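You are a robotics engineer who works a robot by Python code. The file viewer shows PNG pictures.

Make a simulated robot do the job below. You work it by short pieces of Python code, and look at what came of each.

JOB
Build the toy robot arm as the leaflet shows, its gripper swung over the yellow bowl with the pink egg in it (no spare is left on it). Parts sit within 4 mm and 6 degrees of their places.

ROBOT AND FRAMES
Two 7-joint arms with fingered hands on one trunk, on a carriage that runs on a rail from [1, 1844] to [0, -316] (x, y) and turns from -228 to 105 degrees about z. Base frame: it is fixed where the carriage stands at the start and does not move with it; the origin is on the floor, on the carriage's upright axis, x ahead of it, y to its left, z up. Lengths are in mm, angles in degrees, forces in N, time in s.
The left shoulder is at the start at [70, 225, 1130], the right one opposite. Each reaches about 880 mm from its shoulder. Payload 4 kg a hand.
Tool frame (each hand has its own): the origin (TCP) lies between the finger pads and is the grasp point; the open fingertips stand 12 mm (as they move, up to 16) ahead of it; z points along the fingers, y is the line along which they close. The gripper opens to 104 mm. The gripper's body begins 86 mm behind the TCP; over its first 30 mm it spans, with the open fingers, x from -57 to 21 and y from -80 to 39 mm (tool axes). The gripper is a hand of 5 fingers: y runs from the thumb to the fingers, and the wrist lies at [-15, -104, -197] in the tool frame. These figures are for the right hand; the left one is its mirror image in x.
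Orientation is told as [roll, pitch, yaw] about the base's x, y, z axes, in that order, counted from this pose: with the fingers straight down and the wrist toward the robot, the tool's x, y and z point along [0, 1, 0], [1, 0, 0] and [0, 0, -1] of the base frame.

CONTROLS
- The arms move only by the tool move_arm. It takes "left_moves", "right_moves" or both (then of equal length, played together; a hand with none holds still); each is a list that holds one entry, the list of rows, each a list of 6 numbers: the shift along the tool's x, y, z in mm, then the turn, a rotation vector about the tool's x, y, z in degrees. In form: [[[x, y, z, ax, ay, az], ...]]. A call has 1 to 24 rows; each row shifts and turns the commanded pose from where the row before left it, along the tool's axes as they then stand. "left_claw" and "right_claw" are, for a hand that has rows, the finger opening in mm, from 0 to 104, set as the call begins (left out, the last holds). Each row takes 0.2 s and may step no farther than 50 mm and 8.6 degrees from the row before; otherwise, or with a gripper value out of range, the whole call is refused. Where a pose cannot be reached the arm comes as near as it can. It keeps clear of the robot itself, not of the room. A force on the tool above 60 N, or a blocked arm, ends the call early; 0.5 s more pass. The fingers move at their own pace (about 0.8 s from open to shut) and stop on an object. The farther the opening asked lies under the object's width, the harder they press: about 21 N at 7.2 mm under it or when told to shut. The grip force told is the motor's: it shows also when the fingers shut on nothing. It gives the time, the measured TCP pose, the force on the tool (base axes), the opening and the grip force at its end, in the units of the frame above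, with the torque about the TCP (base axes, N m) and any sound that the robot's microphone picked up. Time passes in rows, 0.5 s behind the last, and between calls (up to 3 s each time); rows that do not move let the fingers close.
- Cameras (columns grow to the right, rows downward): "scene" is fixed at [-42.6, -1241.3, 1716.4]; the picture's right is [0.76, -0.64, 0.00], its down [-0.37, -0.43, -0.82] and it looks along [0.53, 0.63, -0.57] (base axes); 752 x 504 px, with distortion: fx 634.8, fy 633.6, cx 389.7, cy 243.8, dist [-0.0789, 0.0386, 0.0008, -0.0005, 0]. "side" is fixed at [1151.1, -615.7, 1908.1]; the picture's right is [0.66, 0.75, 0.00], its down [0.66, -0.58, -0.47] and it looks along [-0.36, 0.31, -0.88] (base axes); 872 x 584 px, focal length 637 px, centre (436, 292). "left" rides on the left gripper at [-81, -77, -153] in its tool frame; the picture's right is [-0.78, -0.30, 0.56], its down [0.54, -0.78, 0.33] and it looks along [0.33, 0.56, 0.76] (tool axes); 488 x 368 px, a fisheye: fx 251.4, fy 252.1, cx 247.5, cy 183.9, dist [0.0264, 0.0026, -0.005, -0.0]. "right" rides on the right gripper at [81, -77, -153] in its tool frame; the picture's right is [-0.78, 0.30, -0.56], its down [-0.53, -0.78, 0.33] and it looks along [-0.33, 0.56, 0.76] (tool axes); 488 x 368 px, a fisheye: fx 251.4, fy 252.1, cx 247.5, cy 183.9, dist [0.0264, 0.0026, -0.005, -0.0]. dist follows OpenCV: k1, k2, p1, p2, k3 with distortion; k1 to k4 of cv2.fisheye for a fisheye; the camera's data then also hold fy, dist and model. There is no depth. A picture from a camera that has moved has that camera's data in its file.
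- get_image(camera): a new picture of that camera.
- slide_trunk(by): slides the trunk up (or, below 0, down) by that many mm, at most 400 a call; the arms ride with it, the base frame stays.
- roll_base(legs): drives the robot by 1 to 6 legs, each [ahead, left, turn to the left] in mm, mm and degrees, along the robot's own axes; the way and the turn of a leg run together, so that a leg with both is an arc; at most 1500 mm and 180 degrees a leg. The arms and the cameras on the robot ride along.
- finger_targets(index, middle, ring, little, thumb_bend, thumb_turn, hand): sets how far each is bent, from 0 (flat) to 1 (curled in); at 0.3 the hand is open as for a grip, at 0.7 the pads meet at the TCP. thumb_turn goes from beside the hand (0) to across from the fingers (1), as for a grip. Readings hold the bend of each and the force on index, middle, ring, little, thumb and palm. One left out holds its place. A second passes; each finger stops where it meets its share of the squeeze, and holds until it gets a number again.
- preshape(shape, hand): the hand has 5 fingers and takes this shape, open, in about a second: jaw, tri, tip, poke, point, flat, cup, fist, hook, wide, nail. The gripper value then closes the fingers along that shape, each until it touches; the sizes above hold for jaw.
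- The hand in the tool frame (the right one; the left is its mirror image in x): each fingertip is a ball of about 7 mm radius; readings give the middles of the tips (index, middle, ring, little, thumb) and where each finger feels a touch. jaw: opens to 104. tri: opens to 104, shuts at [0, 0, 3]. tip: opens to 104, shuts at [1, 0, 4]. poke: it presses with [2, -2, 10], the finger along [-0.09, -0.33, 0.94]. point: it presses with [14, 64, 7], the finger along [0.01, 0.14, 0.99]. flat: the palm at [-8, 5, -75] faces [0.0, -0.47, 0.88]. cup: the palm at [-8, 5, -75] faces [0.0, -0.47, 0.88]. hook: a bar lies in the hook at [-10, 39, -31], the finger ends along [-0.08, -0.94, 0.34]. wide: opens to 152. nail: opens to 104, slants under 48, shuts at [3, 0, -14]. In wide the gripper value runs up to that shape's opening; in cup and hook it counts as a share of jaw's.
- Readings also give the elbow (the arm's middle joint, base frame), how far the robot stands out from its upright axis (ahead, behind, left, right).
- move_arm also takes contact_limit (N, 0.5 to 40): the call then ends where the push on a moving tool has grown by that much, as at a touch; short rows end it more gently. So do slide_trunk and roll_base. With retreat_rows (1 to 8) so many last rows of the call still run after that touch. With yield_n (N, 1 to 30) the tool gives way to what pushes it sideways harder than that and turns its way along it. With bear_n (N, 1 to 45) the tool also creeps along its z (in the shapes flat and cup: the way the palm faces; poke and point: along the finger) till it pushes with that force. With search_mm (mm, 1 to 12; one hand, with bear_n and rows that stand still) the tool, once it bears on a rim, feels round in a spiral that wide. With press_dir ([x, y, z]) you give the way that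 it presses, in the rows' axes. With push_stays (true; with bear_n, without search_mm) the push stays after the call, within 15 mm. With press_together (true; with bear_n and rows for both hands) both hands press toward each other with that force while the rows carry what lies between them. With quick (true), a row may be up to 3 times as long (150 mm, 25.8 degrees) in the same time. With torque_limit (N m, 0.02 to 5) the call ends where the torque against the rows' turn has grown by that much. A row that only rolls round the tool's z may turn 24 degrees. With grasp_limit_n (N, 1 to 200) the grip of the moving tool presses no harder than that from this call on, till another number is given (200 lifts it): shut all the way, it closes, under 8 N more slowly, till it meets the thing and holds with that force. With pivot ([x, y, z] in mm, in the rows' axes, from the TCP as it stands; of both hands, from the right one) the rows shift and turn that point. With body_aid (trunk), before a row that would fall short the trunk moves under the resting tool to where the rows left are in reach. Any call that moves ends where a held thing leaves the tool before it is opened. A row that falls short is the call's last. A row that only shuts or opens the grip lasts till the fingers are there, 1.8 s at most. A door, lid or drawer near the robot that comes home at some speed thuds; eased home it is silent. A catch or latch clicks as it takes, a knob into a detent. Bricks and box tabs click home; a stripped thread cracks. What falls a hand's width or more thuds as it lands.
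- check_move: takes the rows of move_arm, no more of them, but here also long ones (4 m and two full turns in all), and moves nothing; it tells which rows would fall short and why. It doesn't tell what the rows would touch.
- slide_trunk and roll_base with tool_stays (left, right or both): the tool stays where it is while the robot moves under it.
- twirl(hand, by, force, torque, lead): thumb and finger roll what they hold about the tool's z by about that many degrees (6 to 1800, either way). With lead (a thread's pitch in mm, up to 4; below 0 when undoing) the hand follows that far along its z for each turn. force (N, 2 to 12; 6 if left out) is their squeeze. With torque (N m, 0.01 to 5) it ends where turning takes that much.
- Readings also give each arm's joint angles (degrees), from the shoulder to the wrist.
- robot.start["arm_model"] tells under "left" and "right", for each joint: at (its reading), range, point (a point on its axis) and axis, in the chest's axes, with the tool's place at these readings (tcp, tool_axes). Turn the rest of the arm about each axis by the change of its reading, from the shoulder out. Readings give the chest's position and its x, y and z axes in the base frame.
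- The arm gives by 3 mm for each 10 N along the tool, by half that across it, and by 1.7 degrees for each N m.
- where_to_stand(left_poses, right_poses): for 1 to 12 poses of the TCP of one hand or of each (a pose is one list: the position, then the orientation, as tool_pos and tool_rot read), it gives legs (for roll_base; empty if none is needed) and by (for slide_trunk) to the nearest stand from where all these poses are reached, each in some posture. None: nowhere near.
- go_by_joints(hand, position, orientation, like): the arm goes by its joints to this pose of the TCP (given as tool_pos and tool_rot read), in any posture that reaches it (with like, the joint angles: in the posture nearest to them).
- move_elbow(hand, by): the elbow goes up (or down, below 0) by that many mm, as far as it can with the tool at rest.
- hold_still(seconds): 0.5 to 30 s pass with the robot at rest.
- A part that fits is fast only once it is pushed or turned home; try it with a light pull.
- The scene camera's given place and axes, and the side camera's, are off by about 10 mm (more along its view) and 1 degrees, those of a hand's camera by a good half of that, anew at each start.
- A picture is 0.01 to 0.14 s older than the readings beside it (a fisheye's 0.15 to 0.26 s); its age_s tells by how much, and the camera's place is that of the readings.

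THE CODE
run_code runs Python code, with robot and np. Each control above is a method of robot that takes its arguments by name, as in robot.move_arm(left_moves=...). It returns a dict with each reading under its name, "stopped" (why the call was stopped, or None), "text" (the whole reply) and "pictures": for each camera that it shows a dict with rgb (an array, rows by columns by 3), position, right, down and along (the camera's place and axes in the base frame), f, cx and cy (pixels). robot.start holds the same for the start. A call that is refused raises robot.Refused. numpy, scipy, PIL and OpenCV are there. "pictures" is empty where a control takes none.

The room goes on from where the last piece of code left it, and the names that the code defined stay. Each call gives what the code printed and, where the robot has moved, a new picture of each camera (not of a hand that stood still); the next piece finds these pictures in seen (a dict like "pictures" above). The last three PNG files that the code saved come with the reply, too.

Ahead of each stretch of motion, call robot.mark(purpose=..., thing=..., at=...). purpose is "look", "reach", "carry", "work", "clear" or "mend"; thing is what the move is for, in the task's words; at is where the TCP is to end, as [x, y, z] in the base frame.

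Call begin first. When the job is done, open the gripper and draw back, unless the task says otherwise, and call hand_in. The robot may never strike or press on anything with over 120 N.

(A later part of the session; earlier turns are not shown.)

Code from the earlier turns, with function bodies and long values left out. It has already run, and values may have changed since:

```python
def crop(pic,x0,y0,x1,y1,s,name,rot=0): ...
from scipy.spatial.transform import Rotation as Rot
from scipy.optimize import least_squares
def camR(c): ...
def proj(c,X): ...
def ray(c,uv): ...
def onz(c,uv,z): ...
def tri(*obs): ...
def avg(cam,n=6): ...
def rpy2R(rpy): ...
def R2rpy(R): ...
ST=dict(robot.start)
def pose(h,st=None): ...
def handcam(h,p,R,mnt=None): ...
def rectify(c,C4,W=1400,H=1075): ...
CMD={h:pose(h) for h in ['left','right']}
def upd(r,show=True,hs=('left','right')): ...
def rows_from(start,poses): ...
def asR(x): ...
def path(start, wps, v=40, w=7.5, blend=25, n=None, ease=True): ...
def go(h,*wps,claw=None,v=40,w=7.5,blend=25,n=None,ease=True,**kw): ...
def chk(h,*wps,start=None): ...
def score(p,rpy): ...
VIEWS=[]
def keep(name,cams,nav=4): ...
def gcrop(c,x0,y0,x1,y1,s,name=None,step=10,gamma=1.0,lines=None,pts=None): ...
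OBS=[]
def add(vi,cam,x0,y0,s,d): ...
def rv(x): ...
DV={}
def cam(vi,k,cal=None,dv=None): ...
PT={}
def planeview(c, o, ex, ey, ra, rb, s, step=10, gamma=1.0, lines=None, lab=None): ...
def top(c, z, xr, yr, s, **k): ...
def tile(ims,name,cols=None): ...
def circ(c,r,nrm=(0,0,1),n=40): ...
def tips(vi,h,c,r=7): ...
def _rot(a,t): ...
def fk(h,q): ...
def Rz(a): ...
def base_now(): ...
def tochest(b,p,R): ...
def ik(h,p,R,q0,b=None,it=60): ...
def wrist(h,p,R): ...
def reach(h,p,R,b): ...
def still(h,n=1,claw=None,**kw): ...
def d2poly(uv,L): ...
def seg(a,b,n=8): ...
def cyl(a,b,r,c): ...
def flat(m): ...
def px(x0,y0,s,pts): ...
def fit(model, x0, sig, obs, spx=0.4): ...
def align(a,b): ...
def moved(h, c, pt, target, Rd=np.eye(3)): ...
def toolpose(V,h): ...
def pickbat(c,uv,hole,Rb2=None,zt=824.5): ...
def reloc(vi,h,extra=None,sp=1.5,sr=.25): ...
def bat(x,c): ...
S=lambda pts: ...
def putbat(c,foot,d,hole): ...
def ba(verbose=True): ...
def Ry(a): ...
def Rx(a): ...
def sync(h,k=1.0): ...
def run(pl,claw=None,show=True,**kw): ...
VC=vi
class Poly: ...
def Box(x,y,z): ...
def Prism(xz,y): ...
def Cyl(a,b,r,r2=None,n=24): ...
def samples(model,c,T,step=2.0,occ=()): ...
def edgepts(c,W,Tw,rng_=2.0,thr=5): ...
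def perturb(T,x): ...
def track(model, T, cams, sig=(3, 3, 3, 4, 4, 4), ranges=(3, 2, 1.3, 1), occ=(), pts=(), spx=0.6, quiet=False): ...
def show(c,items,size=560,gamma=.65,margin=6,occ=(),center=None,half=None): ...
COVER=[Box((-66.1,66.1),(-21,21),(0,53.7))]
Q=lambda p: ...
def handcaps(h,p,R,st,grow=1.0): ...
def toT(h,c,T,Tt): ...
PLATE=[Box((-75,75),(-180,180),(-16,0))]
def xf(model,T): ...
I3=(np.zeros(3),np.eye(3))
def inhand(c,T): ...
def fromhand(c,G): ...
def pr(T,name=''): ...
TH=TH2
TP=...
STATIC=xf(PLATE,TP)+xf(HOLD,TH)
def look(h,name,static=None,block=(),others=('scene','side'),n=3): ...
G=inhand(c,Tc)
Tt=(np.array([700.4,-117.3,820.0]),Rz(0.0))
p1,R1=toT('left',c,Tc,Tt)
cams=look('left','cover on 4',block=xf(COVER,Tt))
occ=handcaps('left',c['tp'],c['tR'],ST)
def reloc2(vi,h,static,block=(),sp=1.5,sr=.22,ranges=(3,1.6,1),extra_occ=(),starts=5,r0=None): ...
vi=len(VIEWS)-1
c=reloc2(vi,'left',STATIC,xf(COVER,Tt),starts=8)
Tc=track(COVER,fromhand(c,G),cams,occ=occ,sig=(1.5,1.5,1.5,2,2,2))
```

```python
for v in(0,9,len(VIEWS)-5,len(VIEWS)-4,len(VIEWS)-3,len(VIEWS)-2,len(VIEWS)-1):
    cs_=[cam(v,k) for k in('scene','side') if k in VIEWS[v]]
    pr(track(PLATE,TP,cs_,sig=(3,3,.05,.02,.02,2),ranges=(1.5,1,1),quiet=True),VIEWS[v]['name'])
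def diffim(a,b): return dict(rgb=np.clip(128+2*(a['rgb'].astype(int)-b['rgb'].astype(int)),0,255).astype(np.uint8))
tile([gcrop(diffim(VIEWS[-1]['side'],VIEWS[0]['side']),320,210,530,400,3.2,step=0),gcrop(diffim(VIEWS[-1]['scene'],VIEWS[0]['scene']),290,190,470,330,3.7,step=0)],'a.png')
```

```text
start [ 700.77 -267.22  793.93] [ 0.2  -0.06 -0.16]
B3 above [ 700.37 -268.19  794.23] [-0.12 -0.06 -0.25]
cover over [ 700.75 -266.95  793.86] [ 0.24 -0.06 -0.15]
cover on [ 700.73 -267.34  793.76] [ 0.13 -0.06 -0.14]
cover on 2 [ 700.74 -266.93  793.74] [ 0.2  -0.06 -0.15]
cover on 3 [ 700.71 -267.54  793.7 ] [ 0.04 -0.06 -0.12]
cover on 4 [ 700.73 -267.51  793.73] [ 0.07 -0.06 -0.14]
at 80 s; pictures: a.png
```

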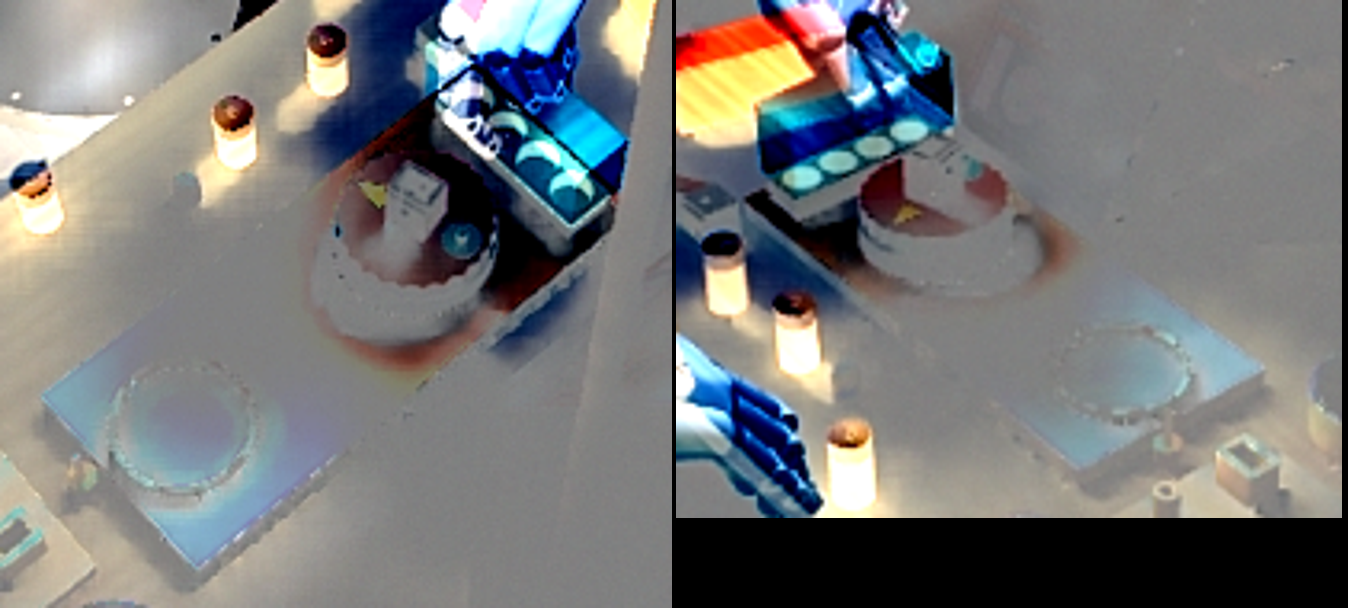

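```python
class Raw:
    def __init__(s,V): s.V=np.array(V,float)
def fitmodel(build,par,psig,T,cams,sig=(3,3,3,4,4,4),ranges=(2,1.3,1,1),occs=None,spx=.6,block=()):
    global Poly
    par=np.array(par,float);x=np.zeros(6+len(par));S_=np.r_[sig,psig].astype(float);PolyReal=Poly
    for rg in ranges:
        model=build(par+x[6:]);p,R=perturb(T,x);D=[]
        for i,c in enumerate(cams):
            X,Tn,ID=samples(model,c,(p,R),2.0 if c.get('model')=='fisheye' else 1.5,occs[i] if occs else ())
            if len(X)==0: continue
            q,nn,ok,w=edgepts(c,X@R.T+p,Tn@R.T,rg if c.get('model')=='fisheye' else min(rg,1.5))
            for B in block: ok&=~B.hit(c['position'],X@R.T+p,-1)
            o=np.cumsum([0]+[len(B.V) for B in model]);ID=ID[ok];pi=ID[:,0].astype(int)
            D.append((c,o[pi]+ID[:,1].astype(int),o[pi]+ID[:,2].astype(int),ID[:,3:4],q[ok],nn[ok],w[ok]))
        def f(x):
            V=np.concatenate([B.V for B in build(par+x[6:])]);p,R=perturb(T,x)
            r=np.concatenate([((proj(c,(V[a]*(1-t)+V[b]*t)@R.T+p)-q)*nn).sum(1)*w/spx for c,a,b,t,q,nn,w in D])
            return np.r_[x/S_,np.sign(r)*np.sqrt(np.log1p(r**2))]
        Poly=Raw
        try: s=least_squares(f,x,x_scale=S_,max_nfev=15)
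        finally: Poly=PolyReal
        x=s.x
    print('par',par+x[6:],'+-',np.sqrt(np.diag(np.linalg.pinv(s.jac.T@s.jac)))[6:],'median px %.2f'%(np.median(np.abs(s.fun[len(x):]))*spx));T2=perturb(T,x);pr(T2)
    return par+x[6:],T2
def occv(vi):
    o=[];st=VIEWS[vi]['st']
    for h in('left','right'):
        if h in VIEWS[vi]: c=cam(vi,h);o+=handcaps(h,c['tp'],c['tR'],st,2)
        else: o+=handcaps(h,*pose(h,st),st,2)
    return o
bx=lambda p:[Box((-p[0]/2,p[0]/2),(-p[1]/2,p[1]/2),(0,p[2]))]
L=[(0,'scene'),(0,'side'),(0,'left'),(1,'left'),(2,'left'),(3,'left'),(VC,'left')]
pcov,_=fitmodel(bx,[133,42.5,54],[2,2,2],(np.array([716.8,37,777.5]),Rz(-11.7)),[cam(*g) for g in L],sig=(2,2,1,.05,.05,2),occs=[occv(g[0]) for g in L])
L=[(0,'scene'),(0,'side'),(0,'left'),(0,'right'),(1,'left'),(2,'left'),(4,'left')]
phol,TH=fitmodel(bx,[125.4,35.4,21],[2,2,2],(TH[0],Rz(0)),[cam(*g) for g in L],sig=(2,2,1,.05,.05,2),occs=[occv(g[0]) for g in L])
L=[(0,'scene'),(0,'side'),(0,'left'),(0,'right'),(1,'left'),(2,'left'),(3,'left'),(4,'left'),(7,'left'),(10,'left'),(13,'left'),(14,'left'),(VC,'left')]
ppl,TPb=fitmodel(bx,[150,360,16],[2,2,2],(TP[0]-[0,0,16],Rz(-.1)),[cam(*g) for g in L],sig=(2,2,1,.05,.05,2),occs=[occv(g[0]) for g in L])
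COVER=bx(pcov);HOLD=bx(phol);STATIC=xf(bx(ppl),TPb)+xf(HOLD,TH)
add(vi,'left',175,23,4,dict(gS=(975,675),pFL=(369,1078),hNLb=(783,757),pNR=(311,21),pFR=(133,290)))
add(vi,'left',0,0,1,dict(g1=(469.5,242.5)))
c=reloc(vi,'left');c=reloc2(vi,'left',STATIC,xf(COVER,Tt),starts=1,ranges=(1.3,1),r0=DV[(vi,'left')][3:]);cams[0]=c
Tc=track(COVER,Tc,cams,occ=occ,sig=(1.5,1.5,1.5,2,2,2));pr(Tc,'cover')
pr(track(COVER,Tc,cams[:1],occ=occ,sig=(1.5,1.5,.1,2,2,2)),'hand only');pr(track(COVER,Tc,cams[1:],occ=occ,sig=(1.5,1.5,1.5,2,2,2)),'fixed only')
```

```text
par [132.1   42.25  55.65] +- [0.16 0.09 0.21] median px 0.15
 [716.65  37.32 776.25] [  0.01   0.08 -12.04]
par [125.91  35.86  18.79] +- [0.17 0.09 0.25] median px 0.20
 [ 700.66 -117.29  795.42] [ 0.    0.03 -0.01]
par [150.29 361.08  12.93] +- [0.06 0.11 0.11] median px 0.22
 [ 700.95 -267.51  781.  ] [-0.12 -0.11 -0.05]
reloc [-1.09 -1.08 -3.39 -0.46  0.39  0.59] res px [ 0.4 -0.3  0.9 -0.1 -0.6  0.5 -0.3  0.1  0.  -0.1 -0.2 -0.1]
reloc2 [-1.6  -0.98 -3.28 -0.66  0.42  0.68] n 361 scores [257]
track [ 0.99 -0.71 -2.29 -1.16 -0.86 -0.25] +- [0.14 0.1  0.15 0.13 0.1  0.1 ] n [194, 115, 125] median px 0.21
cover [ 700.56 -118.79  817.98] [-0.68 -0.98  0.7 ]
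track [-0.12  0.05  0.02  0.02  0.02  0.05] +- [0.15 0.1  0.1  0.15 0.11 0.12] n [193] median px 0.14
hand only [ 700.44 -118.74  818.  ] [-0.66 -0.96  0.75]
track [ 1.7  -0.37  1.44 -0.25 -0.36 -1.02] +- [0.35 0.34 0.35 0.38 0.32 0.27] n [118, 122] median px 0.17
fixed only [ 702.26 -119.16  819.42] [-0.93 -1.34 -0.31]
at 80 s; pictures: none, as the robot has not moved
```

```python
CMD['left']=(c['tp'].copy(),CMD['left'][1]);G=inhand(c,Tc)
Tc2=(Tc[0],Rot.from_euler('xyz',[-.3,-.6,.7],degrees=True).as_matrix())
p1,R1=toT('left',c,Tc2,(np.array([700.6,-117.3,817.5]),Rz(0.0)))
r=run({'left':[(p1,R1)]*2+[(p1-[0,0,z],R1) for z in(3,6,10,15,20,25,29)]},contact_limit=4)
zb=CMD['left'][0][2]-p1[2]+817.5;print('bottom about',zb)
if zb>808:
    r=still('left',2,bear_n=4,search_mm=3,press_dir=[float(x) for x in R1.T@[0,0,-1]]);print(r['text'][-900:])
```

```text
STOPPED: stopped in row 9 (left hand): the force on the tool changed by as much as was asked; the commanded pose now lies on the row's line, as far along as the tool got
t 82.8 left [701.3, -117.4, 837.5] [19.0, -0.7, -90.7] F [-1.8, -3.3, -0.8] M [0.0, 0.02, 0.04] w 35.0 gf 16.0 ff [8.7, 8.8, 0.0, 0.0, 15.0, 0.0]
heard snap
bottom about 795.1265856349656
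at 83 s; pictures: scene, left, side
```

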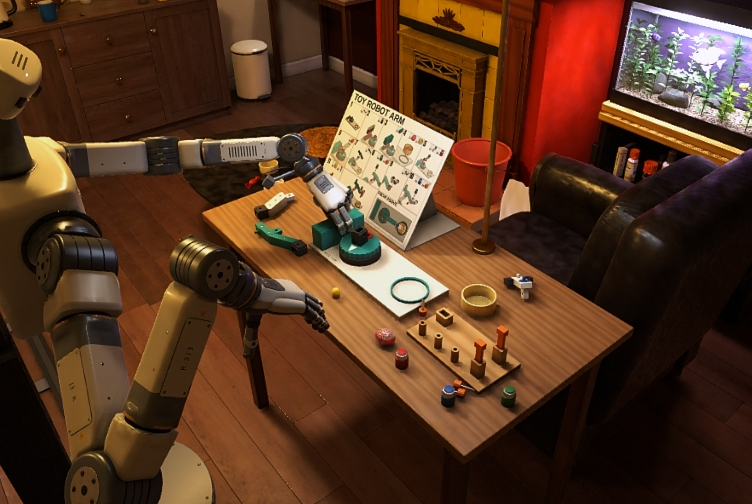

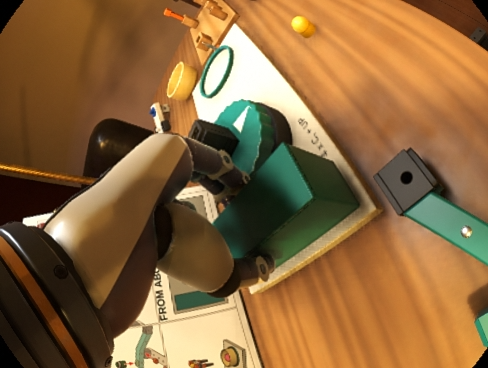

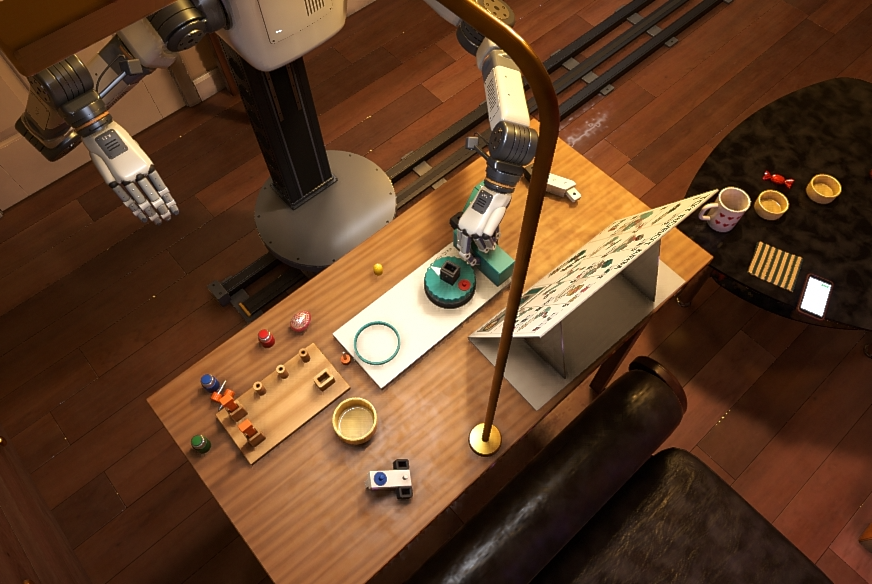

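```python
robot.mark(purpose='work',thing='battery cover',at=[701,-117,839])
p,R=CMD['left']
r=run({'left':[(p+[0,0,z],R) for z in(1.5,3,4.5,4.5)]},contact_limit=5)
held=r['left_ft_force'][2]<-2.5 or bool(r['stopped']);print('held',held)
if held:
    robot.mark(purpose='clear',thing='battery cover',at=[520,60,980])
    p,R=CMD['left'];run({'left':[(p,R)]*2},{'left':50},show=False)
    go('left',(p+[0,0,50],R),([620,-30,950],Ry(-15)@rpy2R([0,0,-70])),([500,90,990],Ry(-10)@rpy2R([0,0,-45])),blend=20)
    V=keep('cover done',['left','scene','side']);cams=[cam(-1,k) for k in('left','scene','side')]
    Tc=track(COVER,(np.array([700.6,-117.3,792.5]),Rz(0)),cams[1:]);pr(Tc,'cover')
    tile([show(k,[(COVER,Tc)],size=450) for k in cams],'a.png')
```

```text
STOPPED: stopped in row 4 (left hand): the force on the tool changed by as much as was asked; the commanded pose now lies on the row's line, as far along as the tool got
t 84.1 left [701.0, -117.3, 837.5] [18.8, -0.5, -90.4] F [1.1, -0.7, -1.3] M [-0.05, 0.03, 0.03] w 34.7 gf 16.3 ff [8.4, 8.5, 0.0, 0.0, 15.2, 0.0]
held True
t 88.2 left [500.3, 88.3, 992.0] [7.4, -7.0, -45.5] F [0.7, 0.1, 0.4] M [0.03, 0.0, 0.0] w 50.3 gf 0.0 ff [0.1, 0.1, 0.0, 0.0, 0.0, 0.0]
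track [ 0.15  0.8   0.68  0.56  0.12 -0.08] +- [0.29 0.25 0.29 0.26 0.29 0.21] n [136, 185] median px 0.08
cover [ 700.75 -116.5   793.18] [ 0.56  0.13 -0.08]
at 88 s; pictures: scene, left, side, a.png
```

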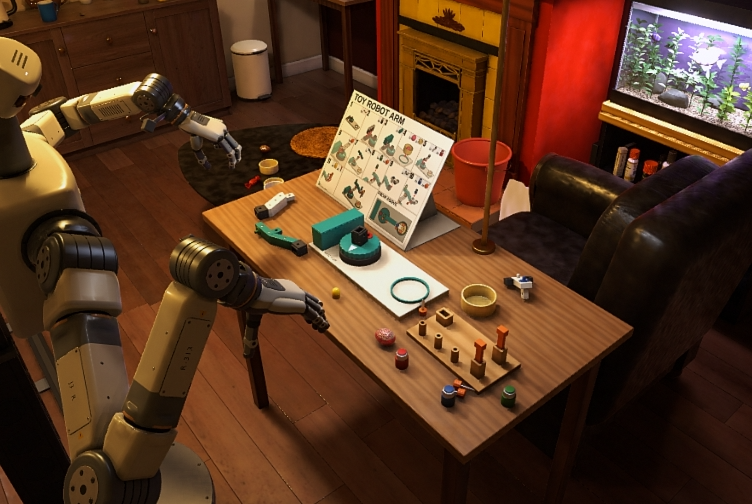

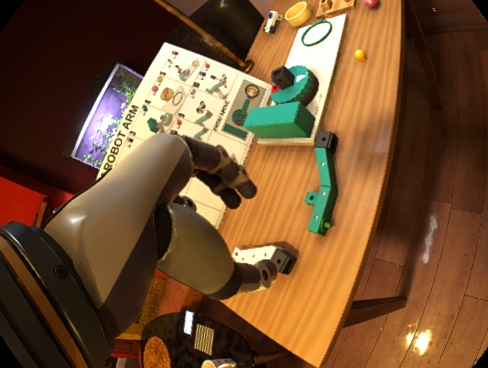

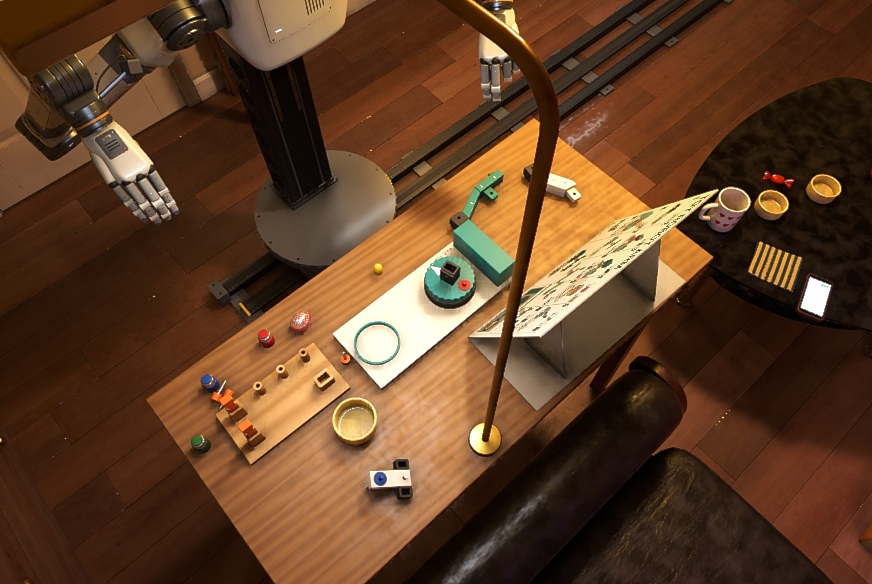

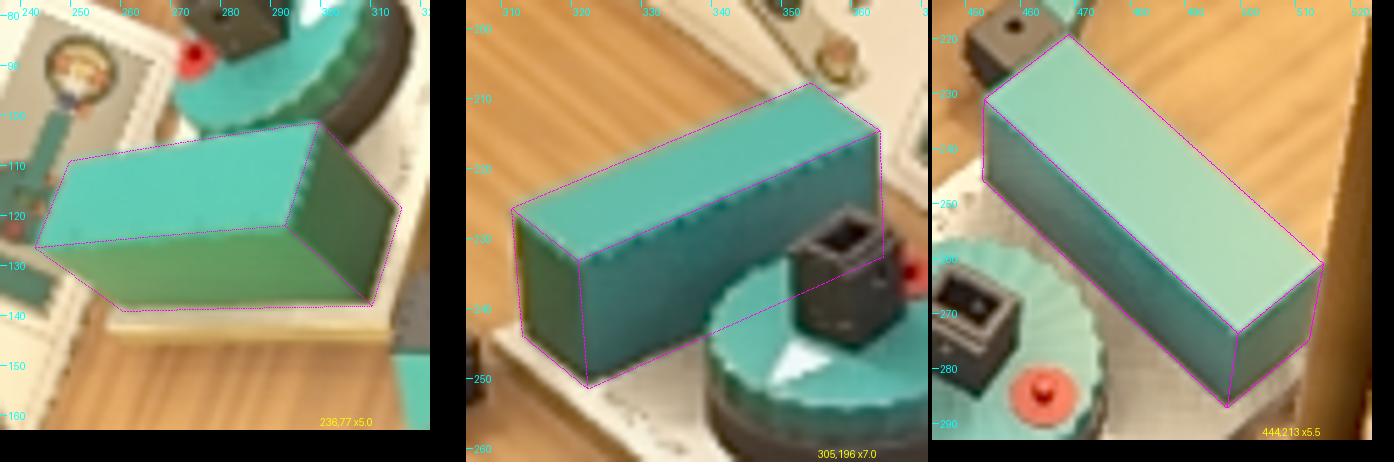

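```python
TCOV=(np.array([700.7,-117.0,793.0]),Rz(0));STATIC=xf(bx(ppl),TPb)+xf(COVER,TCOV)
cs,cd=cam(-1,'scene'),cam(-1,'side')
L=[cs,cd,cam(0,'left'),cam(0,'right'),cam(2,'right'),cam(9,'left'),cam(4,'left')]
bw=lambda p:[Cyl([0,0,0],[0,0,p[2]],p[0],p[1],32)]
pb,TB=fitmodel(bw,[36,38,36],[3,3,3],(np.array([793,-522,778.]),np.eye(3)),L,sig=(2,2,.5,.05,.05,.01))
tile([show(k,[(bw(pb),TB)],size=330) for k in L[:4]]+[top(cd,798,(650,750),(-445,-345),3.3,lines=[circ([*PT['ring'][:2],798],r) for r in(38,42)]),top(cam(10,'left'),798,(650,750),(-445,-345),3.3,lines=[circ([*PT['ring'][:2],798],r) for r in(38,42)]),top(cd,794,(530,600),(-510,-440),4.7),top(cam(12,'left'),794,(530,600),(-510,-440),4.7)],'a.png',4)
print(PT['ring'],PT['egg'])
# turntable and its socket
def ttb(p):
    zt,hx,hy,zs,ix,iy=p
    return [Cyl([0,0,795],[0,0,zt],48,48,32),Box((-hx,hx),(-hy,hy),(zt,zs))]
L=[cam(2,'left'),cam(4,'left'),cam(7,'left'),cam(10,'left'),cam(13,'left'),cam(15,'left'),cam(VC,'left'),cd]
T=(np.array([700.5,-203.,0]),Rz(-166))
tile([show(k,[(ttb([829,15,11.5,864,0,0])[1:],T)],size=380,gamma=.45,margin=8) for k in L],'b.png',4)
```

```text
par [37.1  39.79 36.82] +- [0.25 0.1  0.4 ] median px 0.23
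 [ 794.12 -521.82  778.06] [-0.   -0.01  0.  ]
[ 700.43 -395.72  797.23] [ 563.31 -476.8   794.6 ]
at 88 s; pictures: a.png, b.png
```

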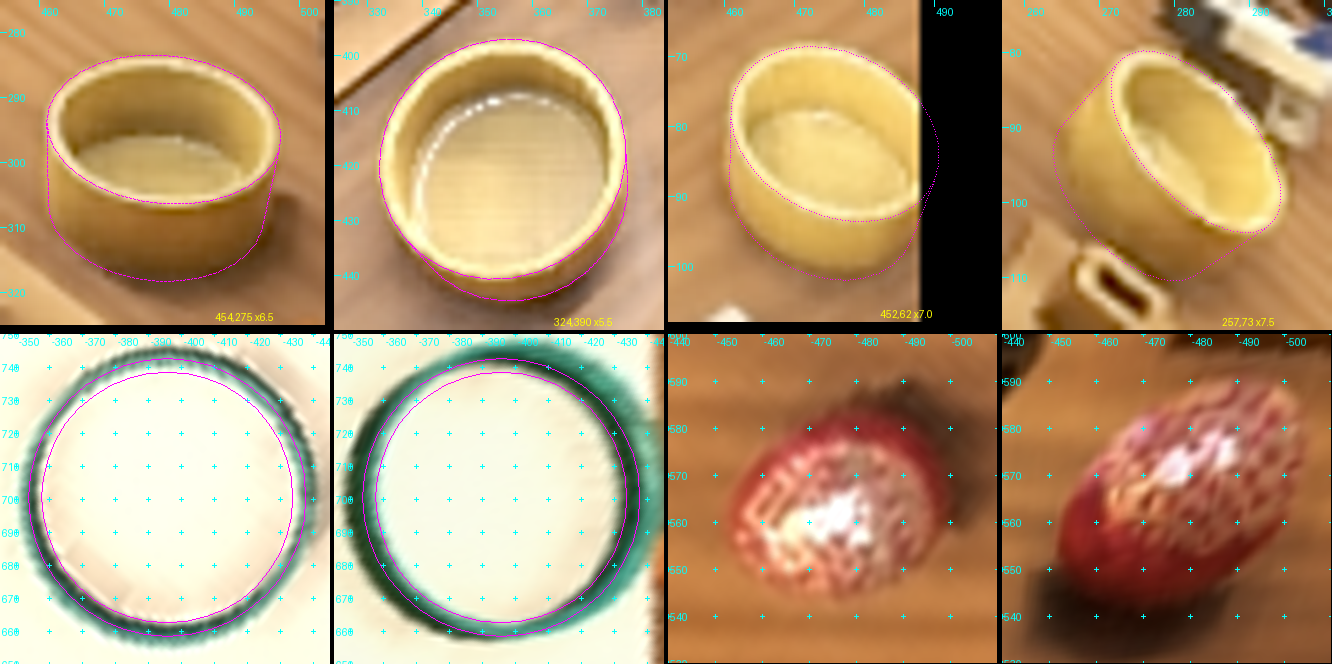

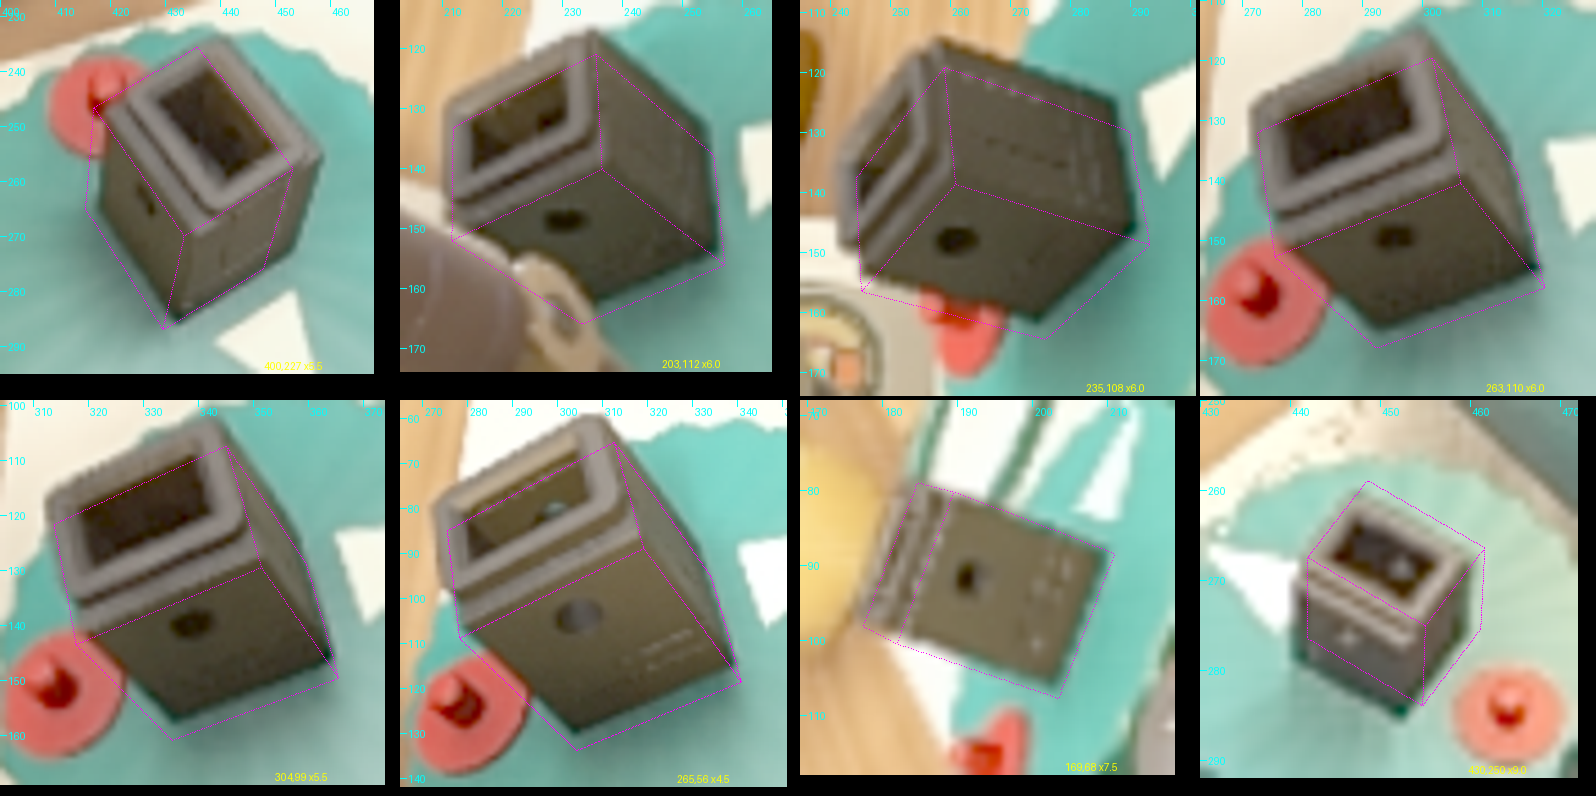

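```python
def roll(leg):
    b0=base_now();loc={h:tochest(b0,*CMD[h]) for h in CMD}
    r=upd(robot.roll_base(legs=[leg]));b=base_now();print('base',b,r['robot x, y, heading'],r['chest position'])
    for h in CMD: CMD[h]=pose(h);sync(h)
    return r
robot.mark(purpose='reach',thing='yellow bowl',at=[794,-522,803])
roll([0,0,15])
r=upd(robot.preshape(shape='tri',hand='right'),hs=('right',));print(r['right_fingertips'])
print(chk('right',([560,-500,930],[0,0,0]),([794,-522,860],[0,0,0]),([794,-522,803],[0,0,0]),([700,-396,850],[0,0,0])))
```

```text
t 89.7 left [436.6, 207.0, 993.3] [7.4, -6.9, -31.1] F [0.0, -0.5, 0.6] M [0.03, 0.02, 0.0] w 50.3 gf 0.0 ff [0.1, 0.0, 0.0, 0.0, 0.1, 0.0]
t 89.7 right [395.3, -459.4, 1012.9] [0.0, 0.1, 14.6] F [0.6, -0.7, -0.5] M [0.01, -0.01, -0.01] w 103.6 gf 0.2 ff [0.1, 0.0, 0.0, 0.0, 0.0, 0.0]
base (np.float64(-102.7), np.float64(14.494811135960417), np.float64(1130.2)) [0.8, -101.4, 14.5] [-0.2, -102.7, 1130.2]
sync left measured-cmd [0.54 0.38 0.09] [ 0.04 -0.01  0.03]
sync right measured-cmd [-0.24 -0.65 -0.04] [-0.03 -0.08 -0.07]
t 90.6 right [394.4, -460.0, 1014.2] [0.0, 0.1, 14.6] F [0.5, 0.6, 0.2] M [0.02, 0.02, -0.01] w 102.0 gf 0.0 ff [0.0, 0.0, 0.1, 0.0, 0.0, 0.1]
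[[8.0, 58.3, 2.8], [-8.8, 59.3, 3.4], [-25.1, -6.7, -51.2], [-35.5, -9.4, -54.4], [0.3, -58.8, 2.2]]
every row is in reach
right fingertips at the last pose, as now bent (base frame): [[758.0, -388.0, 847.0], [759.0, -405.0, 846.0], [693.0, -421.0, 902.0], [691.0, -432.0, 905.0], [641.0, -396.0, 848.0]]
at 91 s; pictures: scene, right, left, side
```

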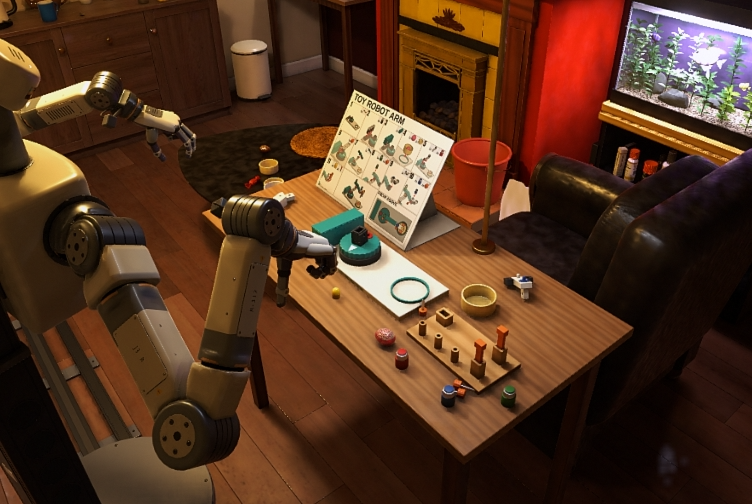

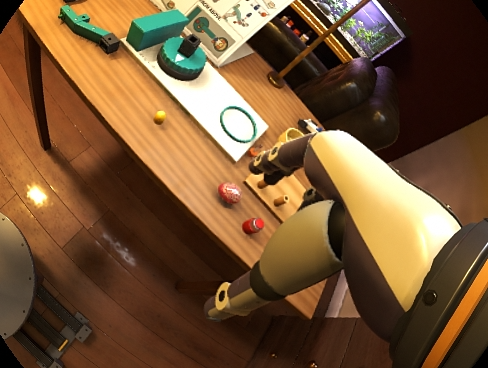

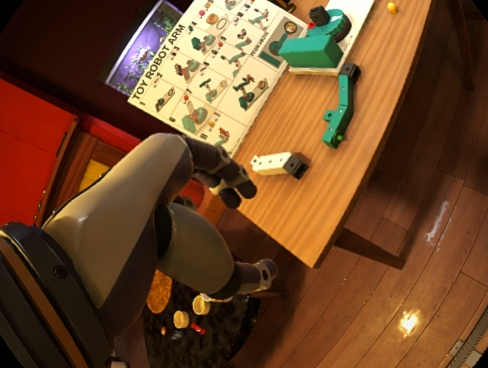

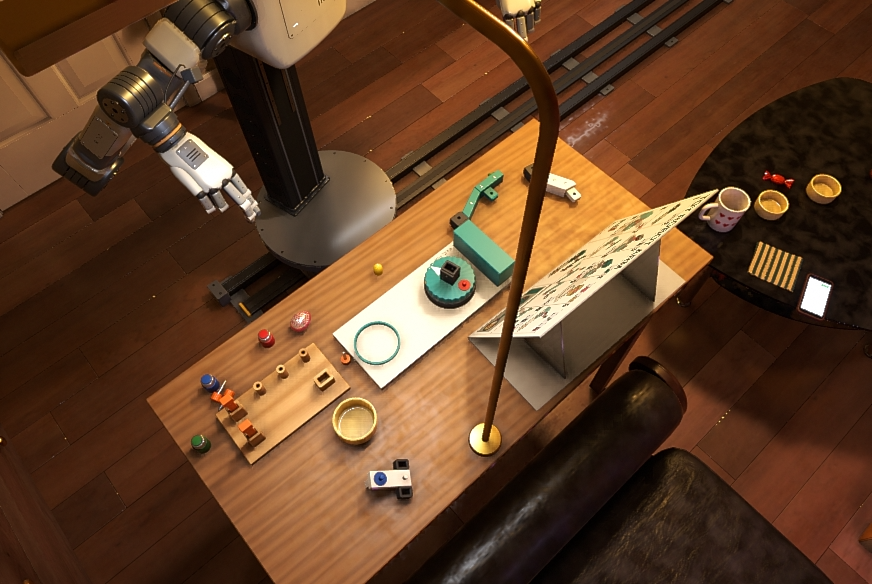

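```python
go('right',([700,-510,925],[0,0,0]),([794,-522,860],[0,0,0]),v=40)
V=keep('bowl above',['right','scene','side']);c=cam(-1,'right');print(ST['right_joint angles'],ST['right_elbow'],c['tp']-CMD['right'][0])
gcrop(c,0,0,488,368,3,'a.png',gamma=.8,step=0,pts=[PT[k] for k in['pNR','pFR','ring','T1','T2','T3','tFL','tFR','tNL','wBlue','wPeg','lBR','pin0','egg']],lines=[circ(TB[0]+[0,0,36.8],39.8)])
```

```text
t 93.8 right [788.7, -520.3, 863.6] [0.0, 0.1, 0.0] F [0.1, 0.8, 0.3] M [0.03, -0.02, 0.02] w 102.0 gf 0.0 ff [0.0, 0.1, 0.1, 0.1, 0.0, 0.0]
[-66.7, 134.2, 9.9, 51.8, 163.5, -23.9, -20.2] [405.0, -478.0, 1207.6] [-5.05  1.01  3.86]
at 94 s; pictures: scene, right, side, a.png
```

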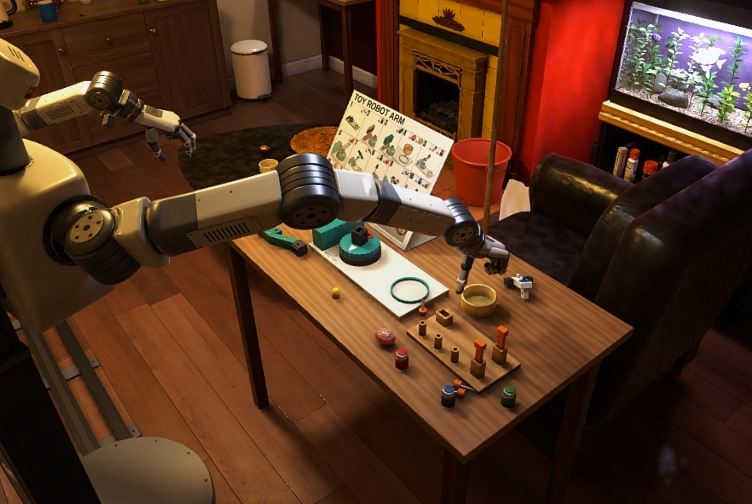

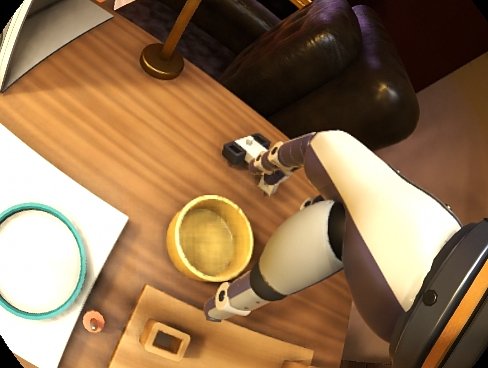

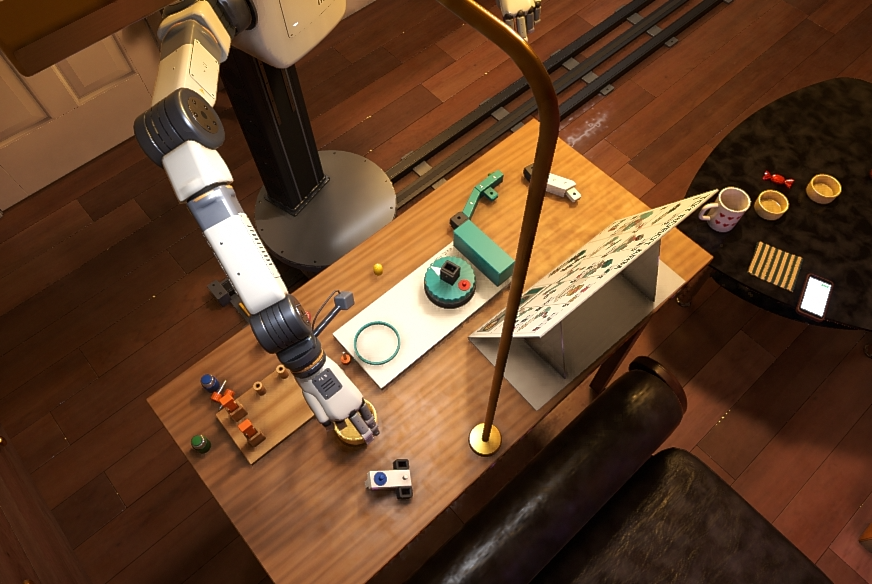

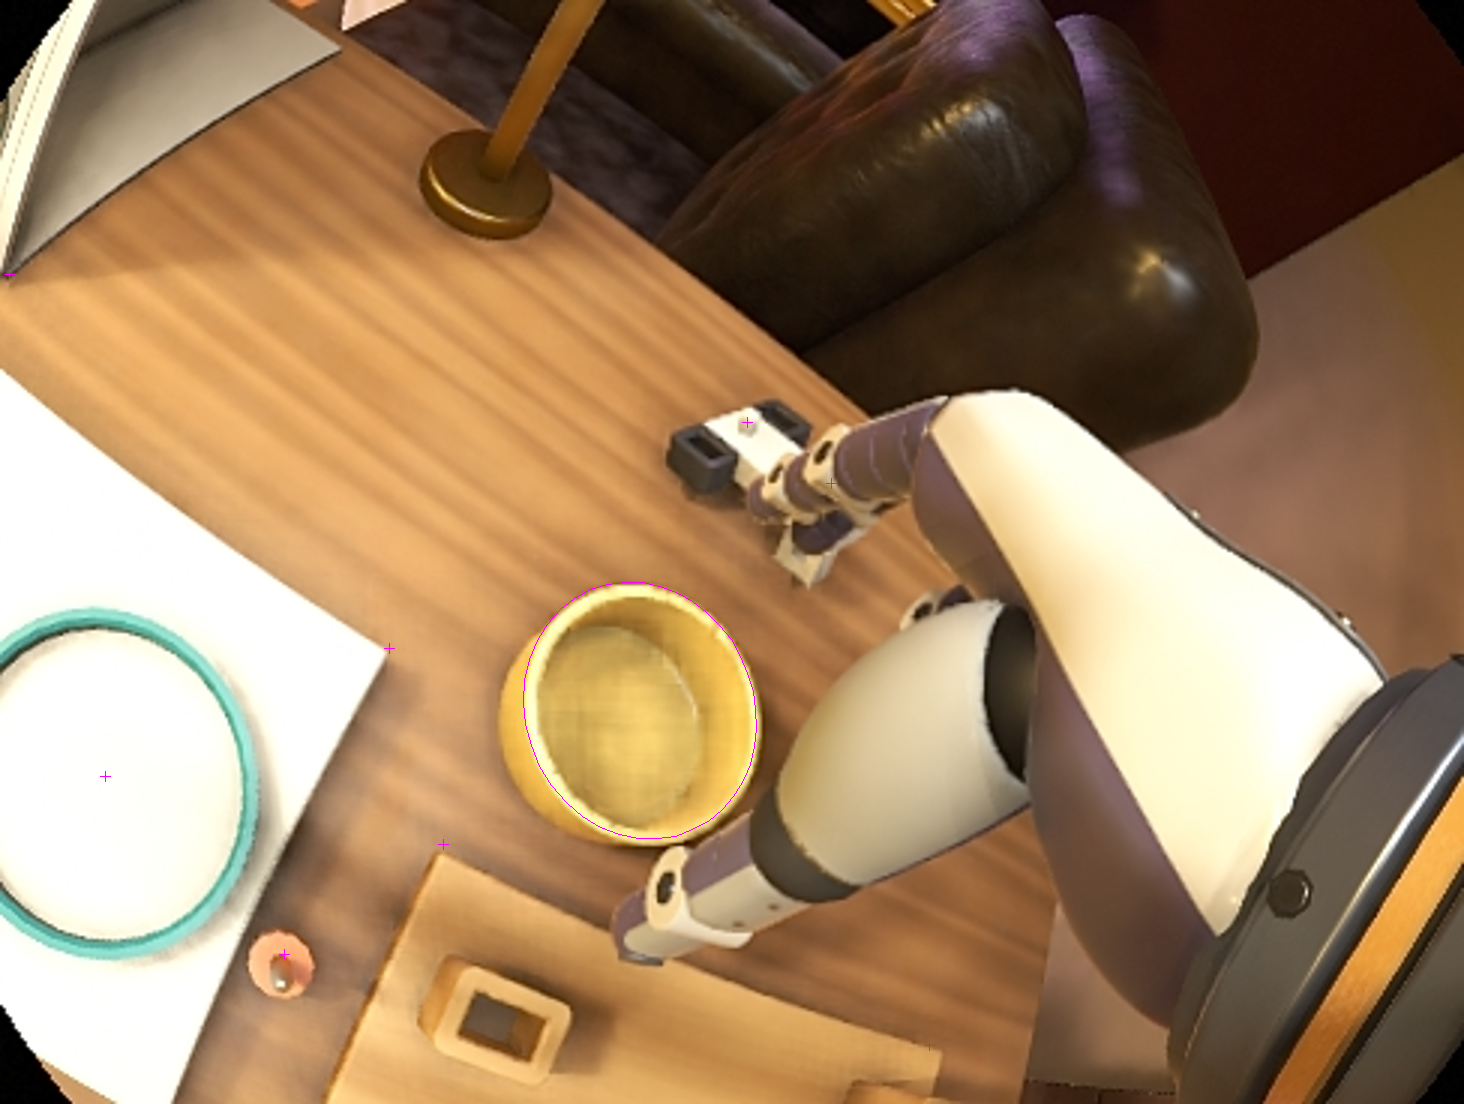

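```python
vi=len(VIEWS)-1
add(vi,'right',0,0,3,dict(pFR=(389,651),tFL=(441,853),tFR=(941,1053),wPeg=(747,423),lBR=(7,278)))
b=base_now();q0=np.array(ST['right_joint angles'])
good=[70,25,-70,60,70,-50,0]
for p,rpy in [([794,-522,803],[0,0,0]),([700,-396,820],[0,0,0]),([563,-477,795],[0,0,22]),([620,-520,1000],[0,0,0]),([520,-520,1000],[0,0,0])]:
    q,e,pts=ik('right',p,rpy,good);print(p,q,'err %.1f'%e,'elbow',pts[3])
for s_,g_ in [([620,-520,1000],[700,-520,980]),([520,-520,1000],[640,-520,980]),([720,-520,1000],[760,-520,960]),([450,-540,1020],[600,-520,980])]:
    qa=q0.copy()
    for t in np.linspace(0,1,15): qa,e,_=ik('right',np.array([789,-520,864])*(1-t)+t*np.array(s_),[0,0,0],qa)
    qb,e2,_=ik('right',g_,[0,0,0],good)
    tr=np.array([Rz(b[1])@fk('right',qa*(1-t)+qb*t)[0]+[0,b[0],b[2]] for t in np.linspace(0,1,9)])
    print(s_,qa,'%.1f'%e,'->',qb);print(tr.round().tolist())
print(chk('right',([620,-520,1000],[0,0,0])))
```

```text
[794, -522, 803] [ 63.4   56.27 -63.67  44.93  76.62 -45.44   0.92] err 0.0 elbow [ 372.67 -521.12 1046.79]
[700, -396, 820] [ 58.7   68.64 -68.11  89.68  54.1  -53.21  43.99] err 0.1 elbow [ 322.29 -572.43 1063.11]
[563, -477, 795] [ 44.93  94.78 -72.5  104.27  81.5  -25.67   7.16] err 0.1 elbow [ 207.19 -633.73 1140.9 ]
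[620, -520, 1000] [ 70.82  92.38 -60.13  98.92  78.51 -66.05  23.21] err 0.0 elbow [ 215.52 -631.59 1138.39]
[520, -520, 1000] [ 68.22 111.09 -62.35 117.27  84.35 -59.02  26.85] err 0.1 elbow [ 113.38 -640.63 1177.92]
[620, -520, 1000] [  5.04 113.93 -16.3   98.92  97.86 -41.65  24.16] 0.0 -> [ 73.16  78.49 -61.18  81.22  74.38 -66.03  17.05]
[[620.0, -520.0, 1000.0], [618.0, -548.0, 997.0], [619.0, -567.0, 989.0], [624.0, -576.0, 978.0], [632.0, -576.0, 968.0], [645.0, -569.0, 961.0], [661.0, -556.0, 960.0], [680.0, -539.0, 966.0], [700.0, -520.0, 980.0]]
[520, -520, 1000] [ 30.74 124.87 -43.63 117.25  97.55 -36.03  26.31] 0.0 -> [ 69.32  89.38 -61.14  95.31  76.99 -63.59  22.68]
[[520.0, -520.0, 1000.0], [531.0, -531.0, 996.0], [543.0, -538.0, 990.0], [556.0, -542.0, 985.0], [571.0, -544.0, 980.0], [587.0, -542.0, 976.0], [604.0, -537.0, 975.0], [622.0, -530.0, 976.0], [640.0, -520.0, 980.0]]
[720, -520, 1000] [-33.61 117.62  16.75  75.28 109.61 -41.56  13.16] 0.0 -> [ 75.75  67.46 -62.41  64.29  72.72 -63.94   9.84]
[[720.0, -520.0, 1000.0], [693.0, -602.0, 1014.0], [666.0, -657.0, 1004.0], [648.0, -684.0, 976.0], [646.0, -682.0, 943.0], [660.0, -658.0, 918.0], [688.0, -618.0, 908.0], [724.0, -569.0, 922.0], [760.0, -520.0, 960.0]]
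[450, -540, 1020] [ 55.36 130.57 -57.86 123.87 100.03 -45.74  17.45] 0.1 -> [ 67.63  96.69 -61.85 103.55  78.84 -61.09  25.43]
[[450.0, -540.0, 1020.0], [467.0, -543.0, 1014.0], [485.0, -544.0, 1009.0], [504.0, -544.0, 1003.0], [522.0, -542.0, 998.0], [542.0, -539.0, 992.0], [561.0, -534.0, 988.0], [580.0, -528.0, 983.0], [600.0, -520.0, 980.0]]
every row is in reach
right fingertips at the last pose, as now bent (base frame): [[674.0, -511.0, 999.0], [675.0, -528.0, 998.0], [609.0, -544.0, 1058.0], [608.0, -555.0, 1063.0], [556.0, -519.0, 1000.0]]
at 94 s; pictures: scene, side
```

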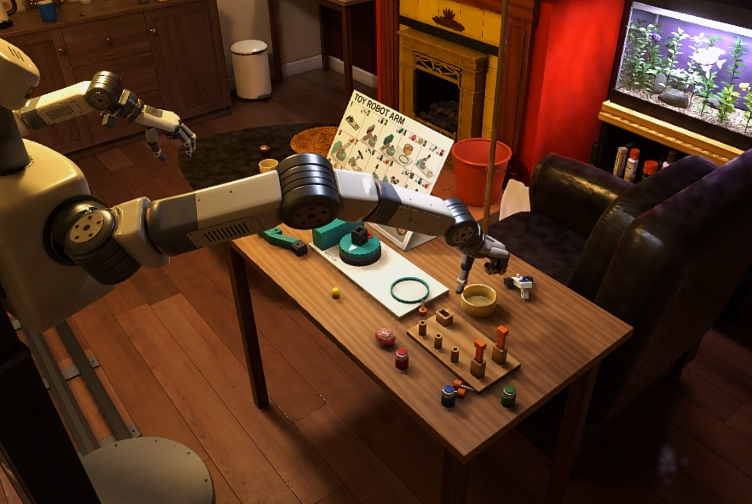

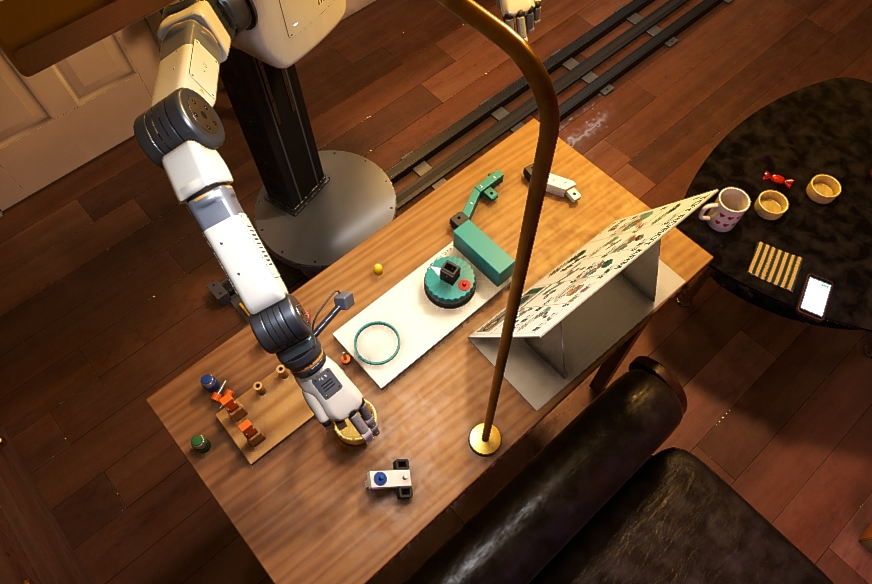

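```python
robot.mark(purpose='mend',thing='right arm posture, for the yellow bowl',at=[700,-520,990])
go('right',([620,-520,1010],[0,0,0]))
print(ST['right_joint angles'])
ql,e,pts=ik('right',[700,-520,990],[0,0,0],[62,55,-35,81,55,-75,30]);print(ql,e,pts[3])
r=upd(robot.go_by_joints(hand='right',position=[700,-520,990],orientation=[0,0,0],like=[float(x) for x in ql]),hs=('right',))
print(r['right_joint angles'],r['right_elbow'],r['text'][:200]);CMD['right']=(np.array([700.,-520,990]),rpy2R([0,0,0]))
```

```text
t 95.7 right [619.6, -517.9, 1011.8] [0.1, 0.1, -0.1] F [-0.1, -0.4, -0.4] M [0.02, 0.04, 0.0] w 102.0 gf 0.1 ff [0.0, 0.0, 0.1, 0.0, 0.0, 0.0]
[-6.0, 133.5, -24.0, 98.8, 129.8, -23.9, 7.7]
[ 53.61  73.24 -31.82  80.89  66.85 -74.69  13.99] 0.010688320365785244 [ 299.01 -591.3  1079.08]
t 98.5 right [700.2, -520.0, 990.1] [0.1, -0.2, 0.0] F [0.5, 0.7, -0.4] M [-0.06, 0.0, 0.0] w 102.0 gf 0.2 ff [0.1, 0.0, 0.1, 0.0, 0.0, 0.0]
[53.1, 73.1, -30.9, 80.9, 66.6, -74.8, 13.9] [297.4, -590.2, 1074.8] time: 98.5
left_tool_pos: [437.2, 208.2, 993.4]
left_tool_rot: [7.4, -6.9, -31.1]
left_ft_force: [0.1, 0.6, 0.4]
left_moment: [0.04, 0.0, 0.01]
left_grip_width: 50.3
left_gripper_force: 0.0
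left_shape
at 98 s; pictures: scene, right, side
```

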